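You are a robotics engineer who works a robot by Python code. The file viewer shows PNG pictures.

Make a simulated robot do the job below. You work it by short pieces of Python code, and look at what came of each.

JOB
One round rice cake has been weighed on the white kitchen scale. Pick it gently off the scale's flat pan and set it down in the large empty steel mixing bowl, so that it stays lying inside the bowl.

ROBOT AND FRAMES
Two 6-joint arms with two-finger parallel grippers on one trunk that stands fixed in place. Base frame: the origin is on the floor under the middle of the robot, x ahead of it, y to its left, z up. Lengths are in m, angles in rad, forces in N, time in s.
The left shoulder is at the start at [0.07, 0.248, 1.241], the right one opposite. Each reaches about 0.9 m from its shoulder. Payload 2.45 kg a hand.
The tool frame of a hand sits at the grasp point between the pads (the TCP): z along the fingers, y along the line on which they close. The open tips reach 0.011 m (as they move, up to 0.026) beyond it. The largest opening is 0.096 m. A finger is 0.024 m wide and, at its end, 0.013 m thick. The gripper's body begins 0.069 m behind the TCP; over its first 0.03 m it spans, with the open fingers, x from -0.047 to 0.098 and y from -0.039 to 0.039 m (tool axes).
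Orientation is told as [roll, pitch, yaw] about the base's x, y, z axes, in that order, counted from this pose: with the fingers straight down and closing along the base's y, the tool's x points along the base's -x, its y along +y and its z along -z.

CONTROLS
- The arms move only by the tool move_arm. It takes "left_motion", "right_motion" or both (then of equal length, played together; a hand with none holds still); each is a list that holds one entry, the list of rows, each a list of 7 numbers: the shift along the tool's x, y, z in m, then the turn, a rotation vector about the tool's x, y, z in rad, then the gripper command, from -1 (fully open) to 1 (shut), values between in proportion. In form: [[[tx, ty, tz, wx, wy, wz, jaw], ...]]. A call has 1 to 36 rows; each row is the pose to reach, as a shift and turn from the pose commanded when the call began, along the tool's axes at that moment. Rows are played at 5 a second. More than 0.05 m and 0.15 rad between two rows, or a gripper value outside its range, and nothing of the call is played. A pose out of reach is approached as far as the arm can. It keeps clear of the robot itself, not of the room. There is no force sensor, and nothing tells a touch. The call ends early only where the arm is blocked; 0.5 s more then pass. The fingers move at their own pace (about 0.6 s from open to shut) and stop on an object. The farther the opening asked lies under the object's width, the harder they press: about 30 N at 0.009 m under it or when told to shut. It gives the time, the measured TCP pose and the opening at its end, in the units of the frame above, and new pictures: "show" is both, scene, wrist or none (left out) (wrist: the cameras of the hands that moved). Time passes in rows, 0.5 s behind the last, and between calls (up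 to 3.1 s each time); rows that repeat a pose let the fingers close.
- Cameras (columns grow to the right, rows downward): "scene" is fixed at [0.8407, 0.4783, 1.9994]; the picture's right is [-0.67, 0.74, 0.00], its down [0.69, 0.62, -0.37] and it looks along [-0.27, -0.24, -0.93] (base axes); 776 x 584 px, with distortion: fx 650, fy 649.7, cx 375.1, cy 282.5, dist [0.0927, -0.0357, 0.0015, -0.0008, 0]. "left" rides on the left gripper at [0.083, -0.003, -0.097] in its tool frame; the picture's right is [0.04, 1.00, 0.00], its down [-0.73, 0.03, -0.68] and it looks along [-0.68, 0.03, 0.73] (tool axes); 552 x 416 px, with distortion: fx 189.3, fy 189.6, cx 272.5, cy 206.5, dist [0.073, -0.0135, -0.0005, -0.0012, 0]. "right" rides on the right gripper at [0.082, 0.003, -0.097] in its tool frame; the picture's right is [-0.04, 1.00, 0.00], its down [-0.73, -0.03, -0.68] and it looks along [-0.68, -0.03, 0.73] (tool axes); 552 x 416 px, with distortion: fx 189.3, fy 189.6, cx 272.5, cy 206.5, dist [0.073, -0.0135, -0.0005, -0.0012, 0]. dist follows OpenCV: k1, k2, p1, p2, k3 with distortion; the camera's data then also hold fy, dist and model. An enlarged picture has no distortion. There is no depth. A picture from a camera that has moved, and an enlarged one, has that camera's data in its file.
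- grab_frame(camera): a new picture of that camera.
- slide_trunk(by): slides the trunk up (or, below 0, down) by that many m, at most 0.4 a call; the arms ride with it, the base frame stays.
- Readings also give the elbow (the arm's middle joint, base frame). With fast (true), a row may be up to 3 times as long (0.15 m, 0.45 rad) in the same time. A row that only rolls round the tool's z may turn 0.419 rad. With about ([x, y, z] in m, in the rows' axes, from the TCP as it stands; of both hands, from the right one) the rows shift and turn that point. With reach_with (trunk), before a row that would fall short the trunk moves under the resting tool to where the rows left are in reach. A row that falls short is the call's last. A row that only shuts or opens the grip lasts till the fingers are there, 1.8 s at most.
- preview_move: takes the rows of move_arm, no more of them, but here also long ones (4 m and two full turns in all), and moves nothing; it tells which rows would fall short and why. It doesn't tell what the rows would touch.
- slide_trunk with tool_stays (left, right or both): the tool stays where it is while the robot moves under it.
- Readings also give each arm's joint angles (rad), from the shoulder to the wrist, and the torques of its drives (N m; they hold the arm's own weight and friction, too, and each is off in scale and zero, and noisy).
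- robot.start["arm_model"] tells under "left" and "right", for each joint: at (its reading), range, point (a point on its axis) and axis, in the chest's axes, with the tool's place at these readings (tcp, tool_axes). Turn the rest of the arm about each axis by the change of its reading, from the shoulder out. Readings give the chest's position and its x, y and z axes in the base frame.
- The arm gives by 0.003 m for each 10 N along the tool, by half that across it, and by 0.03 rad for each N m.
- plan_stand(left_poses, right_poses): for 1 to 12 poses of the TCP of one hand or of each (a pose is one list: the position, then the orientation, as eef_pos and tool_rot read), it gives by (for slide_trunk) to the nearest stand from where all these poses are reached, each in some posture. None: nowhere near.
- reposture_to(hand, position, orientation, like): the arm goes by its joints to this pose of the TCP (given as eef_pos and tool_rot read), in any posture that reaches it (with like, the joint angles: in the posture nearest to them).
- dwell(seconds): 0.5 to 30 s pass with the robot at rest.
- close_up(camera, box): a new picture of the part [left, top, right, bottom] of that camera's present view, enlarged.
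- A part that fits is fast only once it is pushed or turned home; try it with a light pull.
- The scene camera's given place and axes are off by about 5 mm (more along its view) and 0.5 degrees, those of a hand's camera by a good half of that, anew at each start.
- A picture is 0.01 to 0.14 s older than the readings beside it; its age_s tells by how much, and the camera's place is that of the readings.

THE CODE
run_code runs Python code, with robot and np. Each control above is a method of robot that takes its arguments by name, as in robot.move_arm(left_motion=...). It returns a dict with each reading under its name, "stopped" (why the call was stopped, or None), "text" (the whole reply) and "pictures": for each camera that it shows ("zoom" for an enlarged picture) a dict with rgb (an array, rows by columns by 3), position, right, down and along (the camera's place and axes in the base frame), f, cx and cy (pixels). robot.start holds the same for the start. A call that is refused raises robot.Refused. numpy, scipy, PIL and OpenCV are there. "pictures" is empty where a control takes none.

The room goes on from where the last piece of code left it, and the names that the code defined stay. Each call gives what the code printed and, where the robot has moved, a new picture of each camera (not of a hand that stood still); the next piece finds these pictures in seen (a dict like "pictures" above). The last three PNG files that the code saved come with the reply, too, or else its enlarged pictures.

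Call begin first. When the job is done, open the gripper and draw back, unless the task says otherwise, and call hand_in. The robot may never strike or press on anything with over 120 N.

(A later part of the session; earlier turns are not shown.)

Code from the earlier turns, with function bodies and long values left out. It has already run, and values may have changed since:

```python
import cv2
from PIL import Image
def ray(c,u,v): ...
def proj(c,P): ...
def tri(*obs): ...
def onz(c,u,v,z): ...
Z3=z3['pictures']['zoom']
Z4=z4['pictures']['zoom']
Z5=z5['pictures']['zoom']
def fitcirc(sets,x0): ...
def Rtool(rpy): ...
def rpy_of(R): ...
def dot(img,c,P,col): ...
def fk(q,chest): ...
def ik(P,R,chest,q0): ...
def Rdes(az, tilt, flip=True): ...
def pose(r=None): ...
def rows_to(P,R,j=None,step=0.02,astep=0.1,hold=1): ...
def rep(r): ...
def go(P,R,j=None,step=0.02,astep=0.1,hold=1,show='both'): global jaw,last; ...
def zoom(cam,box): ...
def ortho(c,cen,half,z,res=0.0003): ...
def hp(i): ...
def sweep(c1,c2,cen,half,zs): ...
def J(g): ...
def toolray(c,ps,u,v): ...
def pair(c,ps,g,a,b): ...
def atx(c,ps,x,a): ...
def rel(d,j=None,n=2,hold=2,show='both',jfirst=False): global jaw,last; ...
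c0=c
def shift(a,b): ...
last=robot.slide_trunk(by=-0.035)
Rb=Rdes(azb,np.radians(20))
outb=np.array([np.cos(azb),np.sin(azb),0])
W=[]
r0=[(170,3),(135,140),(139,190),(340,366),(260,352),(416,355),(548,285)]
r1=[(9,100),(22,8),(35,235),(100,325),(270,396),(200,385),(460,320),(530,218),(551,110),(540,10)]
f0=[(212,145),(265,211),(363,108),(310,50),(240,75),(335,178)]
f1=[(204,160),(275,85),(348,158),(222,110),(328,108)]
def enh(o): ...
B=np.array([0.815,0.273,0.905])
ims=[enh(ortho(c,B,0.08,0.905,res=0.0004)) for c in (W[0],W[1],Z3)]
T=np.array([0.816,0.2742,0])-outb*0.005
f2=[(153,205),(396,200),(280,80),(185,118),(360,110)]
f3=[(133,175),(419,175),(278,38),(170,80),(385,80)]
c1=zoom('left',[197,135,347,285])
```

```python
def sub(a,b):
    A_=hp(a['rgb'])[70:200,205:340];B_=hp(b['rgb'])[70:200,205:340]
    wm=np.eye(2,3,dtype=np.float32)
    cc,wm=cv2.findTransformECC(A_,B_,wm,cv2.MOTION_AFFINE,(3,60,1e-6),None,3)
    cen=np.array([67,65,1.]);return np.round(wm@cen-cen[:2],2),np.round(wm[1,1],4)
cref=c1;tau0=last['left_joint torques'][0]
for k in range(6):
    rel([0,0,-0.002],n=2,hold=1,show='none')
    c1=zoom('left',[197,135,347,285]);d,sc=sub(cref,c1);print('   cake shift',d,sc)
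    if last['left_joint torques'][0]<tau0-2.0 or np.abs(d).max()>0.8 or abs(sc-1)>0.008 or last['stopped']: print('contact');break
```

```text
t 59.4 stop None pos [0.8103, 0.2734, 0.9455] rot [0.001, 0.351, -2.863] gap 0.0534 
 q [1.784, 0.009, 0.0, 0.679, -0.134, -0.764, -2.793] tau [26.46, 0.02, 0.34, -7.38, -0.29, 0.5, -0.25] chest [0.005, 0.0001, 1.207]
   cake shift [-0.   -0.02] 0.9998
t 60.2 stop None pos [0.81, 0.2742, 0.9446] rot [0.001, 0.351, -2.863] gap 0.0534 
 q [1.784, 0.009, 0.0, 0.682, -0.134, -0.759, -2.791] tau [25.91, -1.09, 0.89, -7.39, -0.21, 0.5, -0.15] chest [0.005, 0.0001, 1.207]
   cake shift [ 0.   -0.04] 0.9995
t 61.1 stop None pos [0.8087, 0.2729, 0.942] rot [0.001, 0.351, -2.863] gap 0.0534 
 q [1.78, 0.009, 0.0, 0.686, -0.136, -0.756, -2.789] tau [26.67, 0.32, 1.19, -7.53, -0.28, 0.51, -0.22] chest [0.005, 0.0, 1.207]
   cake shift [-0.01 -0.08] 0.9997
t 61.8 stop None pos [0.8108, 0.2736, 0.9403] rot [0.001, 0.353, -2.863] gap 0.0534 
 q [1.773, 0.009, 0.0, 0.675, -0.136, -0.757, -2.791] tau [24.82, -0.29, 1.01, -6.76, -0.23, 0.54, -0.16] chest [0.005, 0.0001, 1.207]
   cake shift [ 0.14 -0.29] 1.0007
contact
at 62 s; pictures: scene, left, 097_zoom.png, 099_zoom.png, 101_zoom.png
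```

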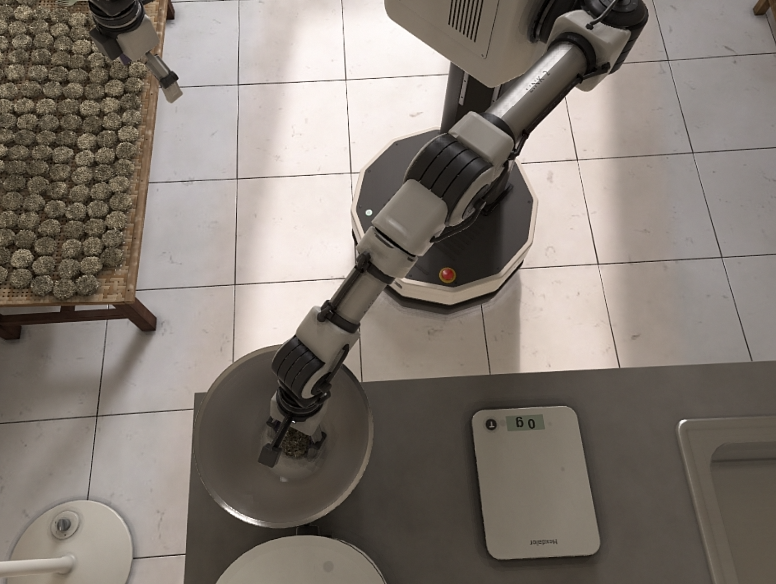

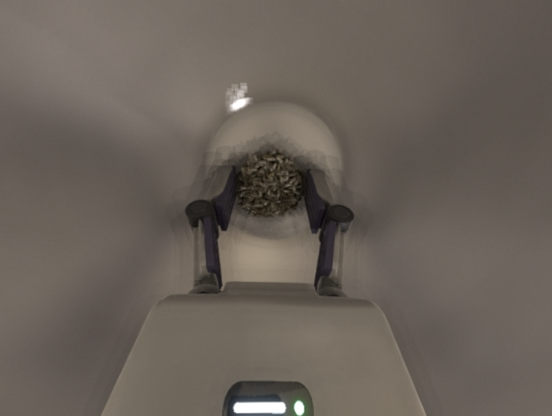

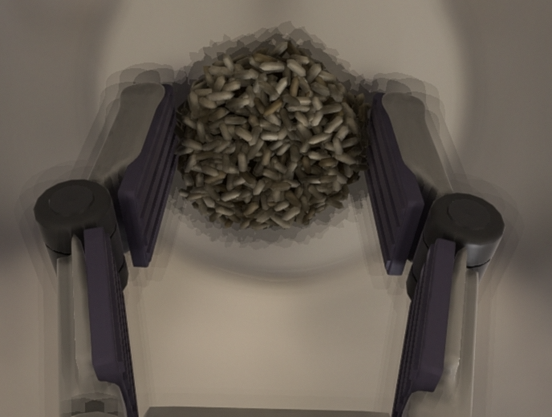

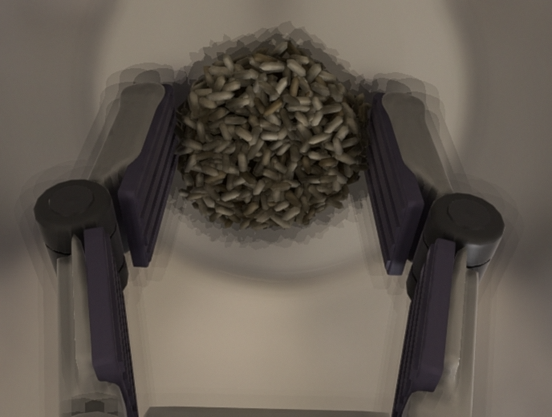

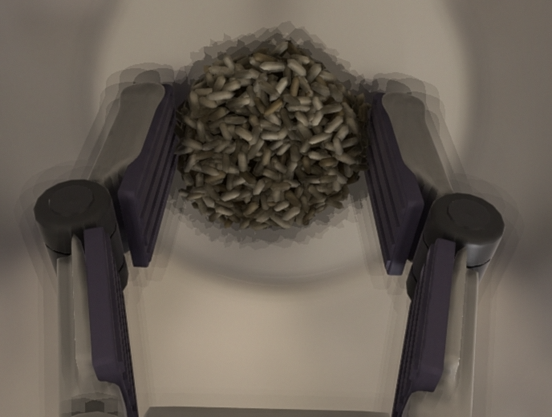

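```python
last=robot.dwell(seconds=0.5);rep(last)
rel([0,0,-0.0015],n=2,hold=1,show='none')
c1=zoom('left',[197,135,347,285]);print(sub(cref,c1))
last=robot.dwell(seconds=0.5);rep(last)
```

```text
t 62.4 stop None pos [0.8108, 0.2736, 0.9402] rot [0.001, 0.353, -2.863] gap 0.0534 
 q [1.773, 0.009, 0.0, 0.674, -0.136, -0.759, -2.791] tau [25.05, -0.36, 1.32, -6.02, -0.18, 0.27, -0.26] chest [0.0048, 0.0, 1.2071]
t 63.2 stop None pos [0.8106, 0.2736, 0.9402] rot [0.0, 0.355, -2.864] gap 0.0534 
 q [1.77, 0.009, 0.0, 0.67, -0.136, -0.759, -2.791] tau [22.73, -0.94, 1.51, -5.53, -0.07, 0.16, -0.09] chest [0.0048, 0.0, 1.2076]
(array([ 0.1 , -0.26]), np.float32(1.0008))
t 63.7 stop None pos [0.8106, 0.2736, 0.9402] rot [0.0, 0.355, -2.864] gap 0.0534 
 q [1.773, 0.009, 0.0, 0.675, -0.136, -0.756, -2.791] tau [22.43, -0.16, 1.84, -4.43, -0.03, -0.04, -0.16] chest [0.005, -0.0001, 1.2076]
at 64 s; pictures: scene, 105_zoom.png
```

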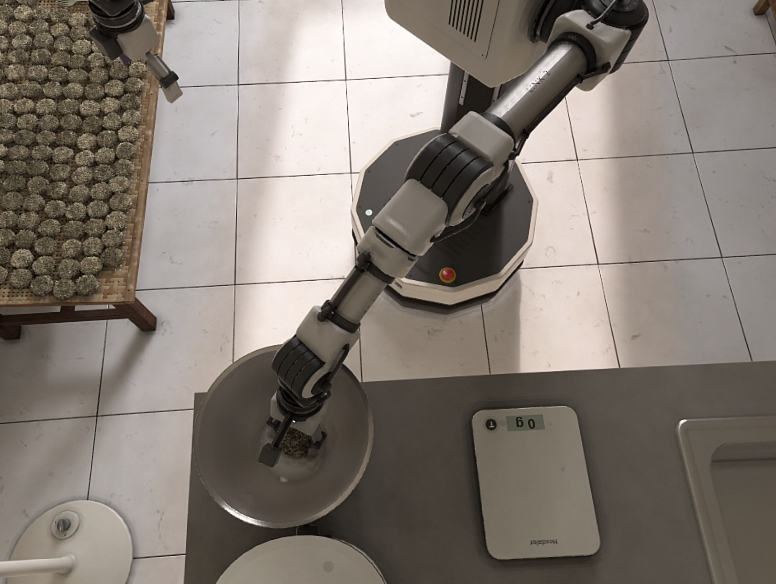

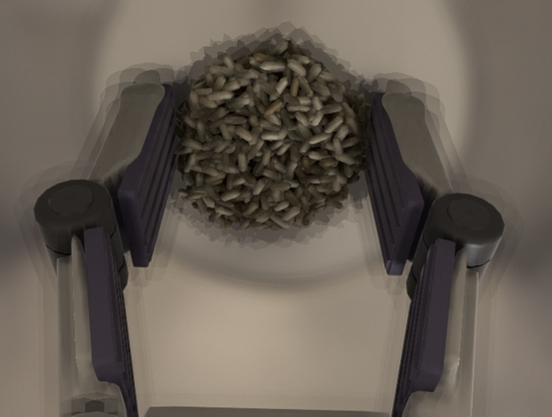

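```python
rel([0,0,0.002],j=J(0.068),n=2,hold=3,show='none')
c1=zoom('left',[197,135,347,285]);print(shift(cref,c1))
rel([0,0,0.03],n=6,hold=1,show='none')
c2=zoom('left',[172,90,372,260])
```

```text
t 65.5 stop None pos [0.8109, 0.2731, 0.94] rot [-0.005, 0.346, -2.865] gap 0.0682 
 q [1.766, 0.007, 0.0, 0.658, -0.138, -0.775, -2.789] tau [25.99, -0.31, 1.01, -7.47, -0.27, 0.57, -0.22] chest [0.0055, 0.0007, 1.207]
(0.96, 1, -1)
t 67.1 stop None pos [0.8106, 0.2726, 0.9709] rot [-0.005, 0.346, -2.865] gap 0.0682 
 q [1.826, 0.007, 0.0, 0.689, -0.134, -0.803, -2.796] tau [25.3, -0.1, 1.25, -7.03, -0.24, 0.39, -0.18] chest [0.0053, 0.0006, 1.207]
at 67 s; pictures: scene, left, 109_zoom.png, 111_zoom.png
```

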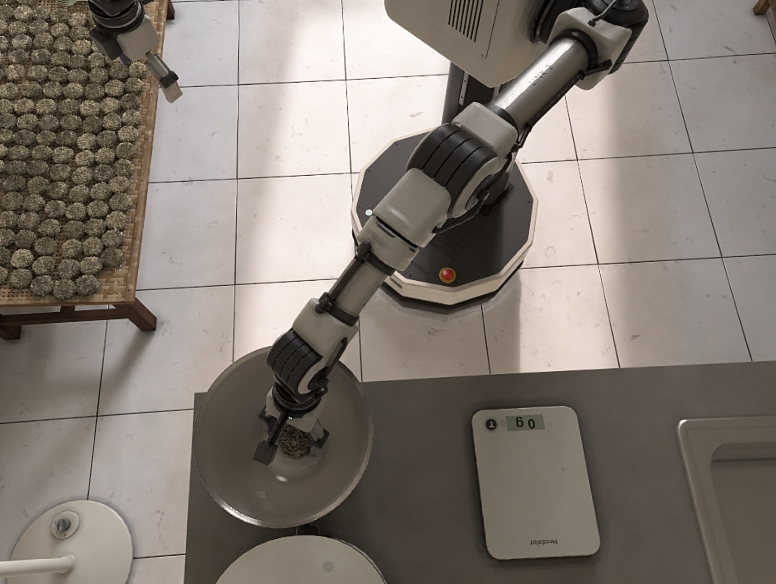

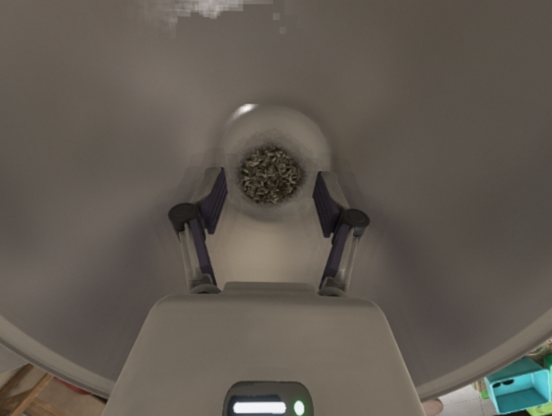

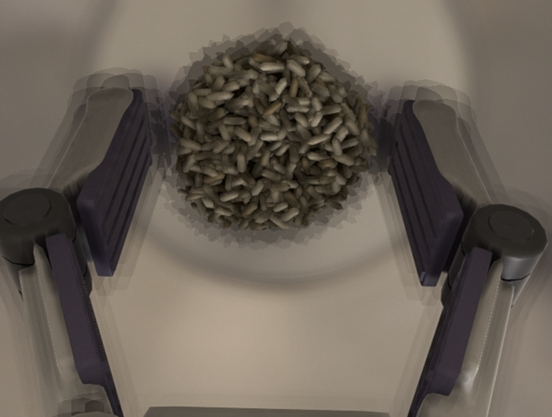

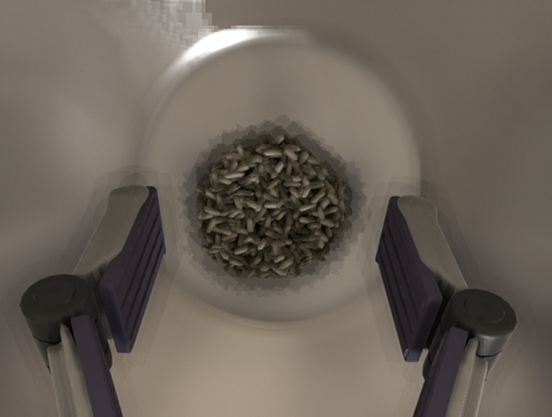

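```python
go([0.79,0.272,1.11],Rb,step=0.015,hold=1,show='none')
go([0.60,0.27,1.20],Rb,j=-1,step=0.025,hold=2,show='none')
last=robot.dwell(seconds=3)
e1=zoom('scene',[170,320,410,584])
e2=zoom('scene',[450,390,650,570])
print(onz(e1,398,277,0.915))
```

```text
t 69.7 stop None pos [0.7877, 0.2734, 1.1106] rot [0.004, 0.351, -2.864] gap 0.0682 
 q [2.115, 0.01, 0.0, 0.86, -0.117, -0.913, -2.817] tau [23.99, -0.58, 0.76, -7.96, -0.24, 0.36, -0.2] chest [0.0052, 0.0006, 1.207]
t 72.1 stop None pos [0.6008, 0.2694, 1.1975] rot [0.0, 0.345, -2.857] gap 0.0962 
 q [2.728, 0.003, 0.0, 1.731, -0.157, -0.667, -2.751] tau [16.01, -0.18, 1.55, -5.86, -0.13, 0.27, -0.21] chest [0.005, 0.0007, 1.207]
[0.819  0.2839 0.915 ]
at 75 s; pictures: scene, left, 116_zoom.png, 117_zoom.png
```

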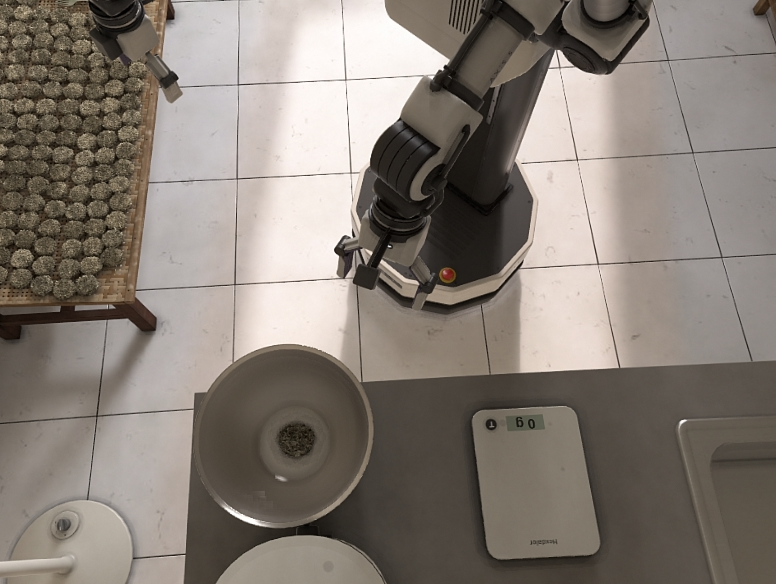

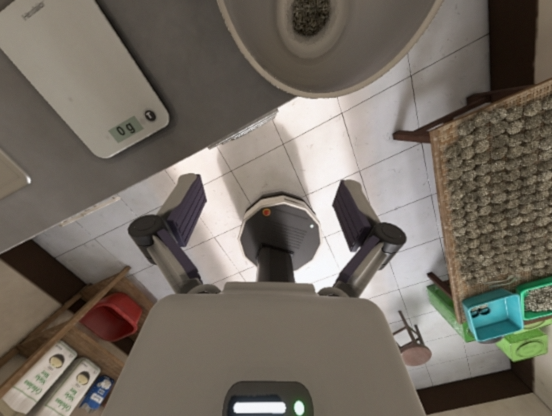

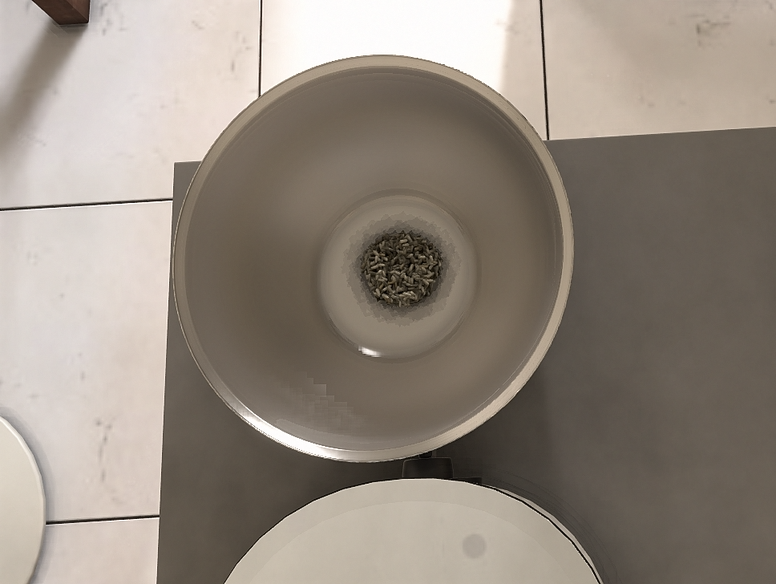

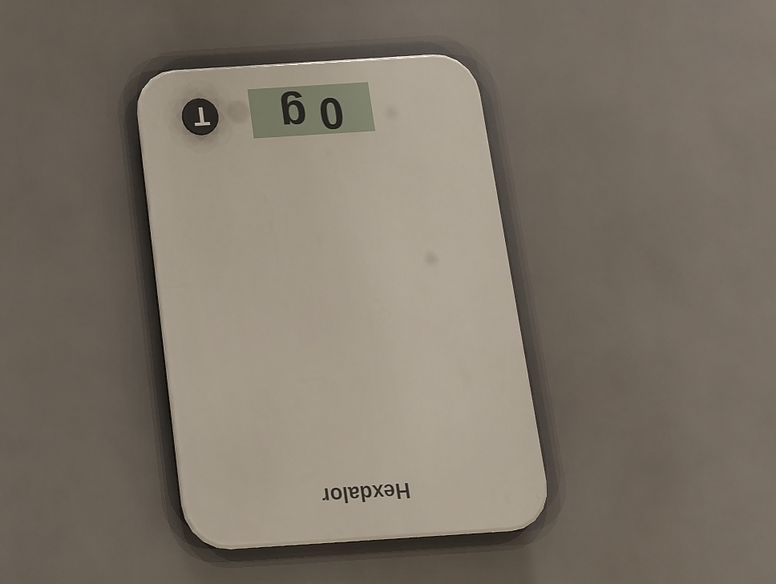

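Request:
hand_in()

```text
Handed in.
```

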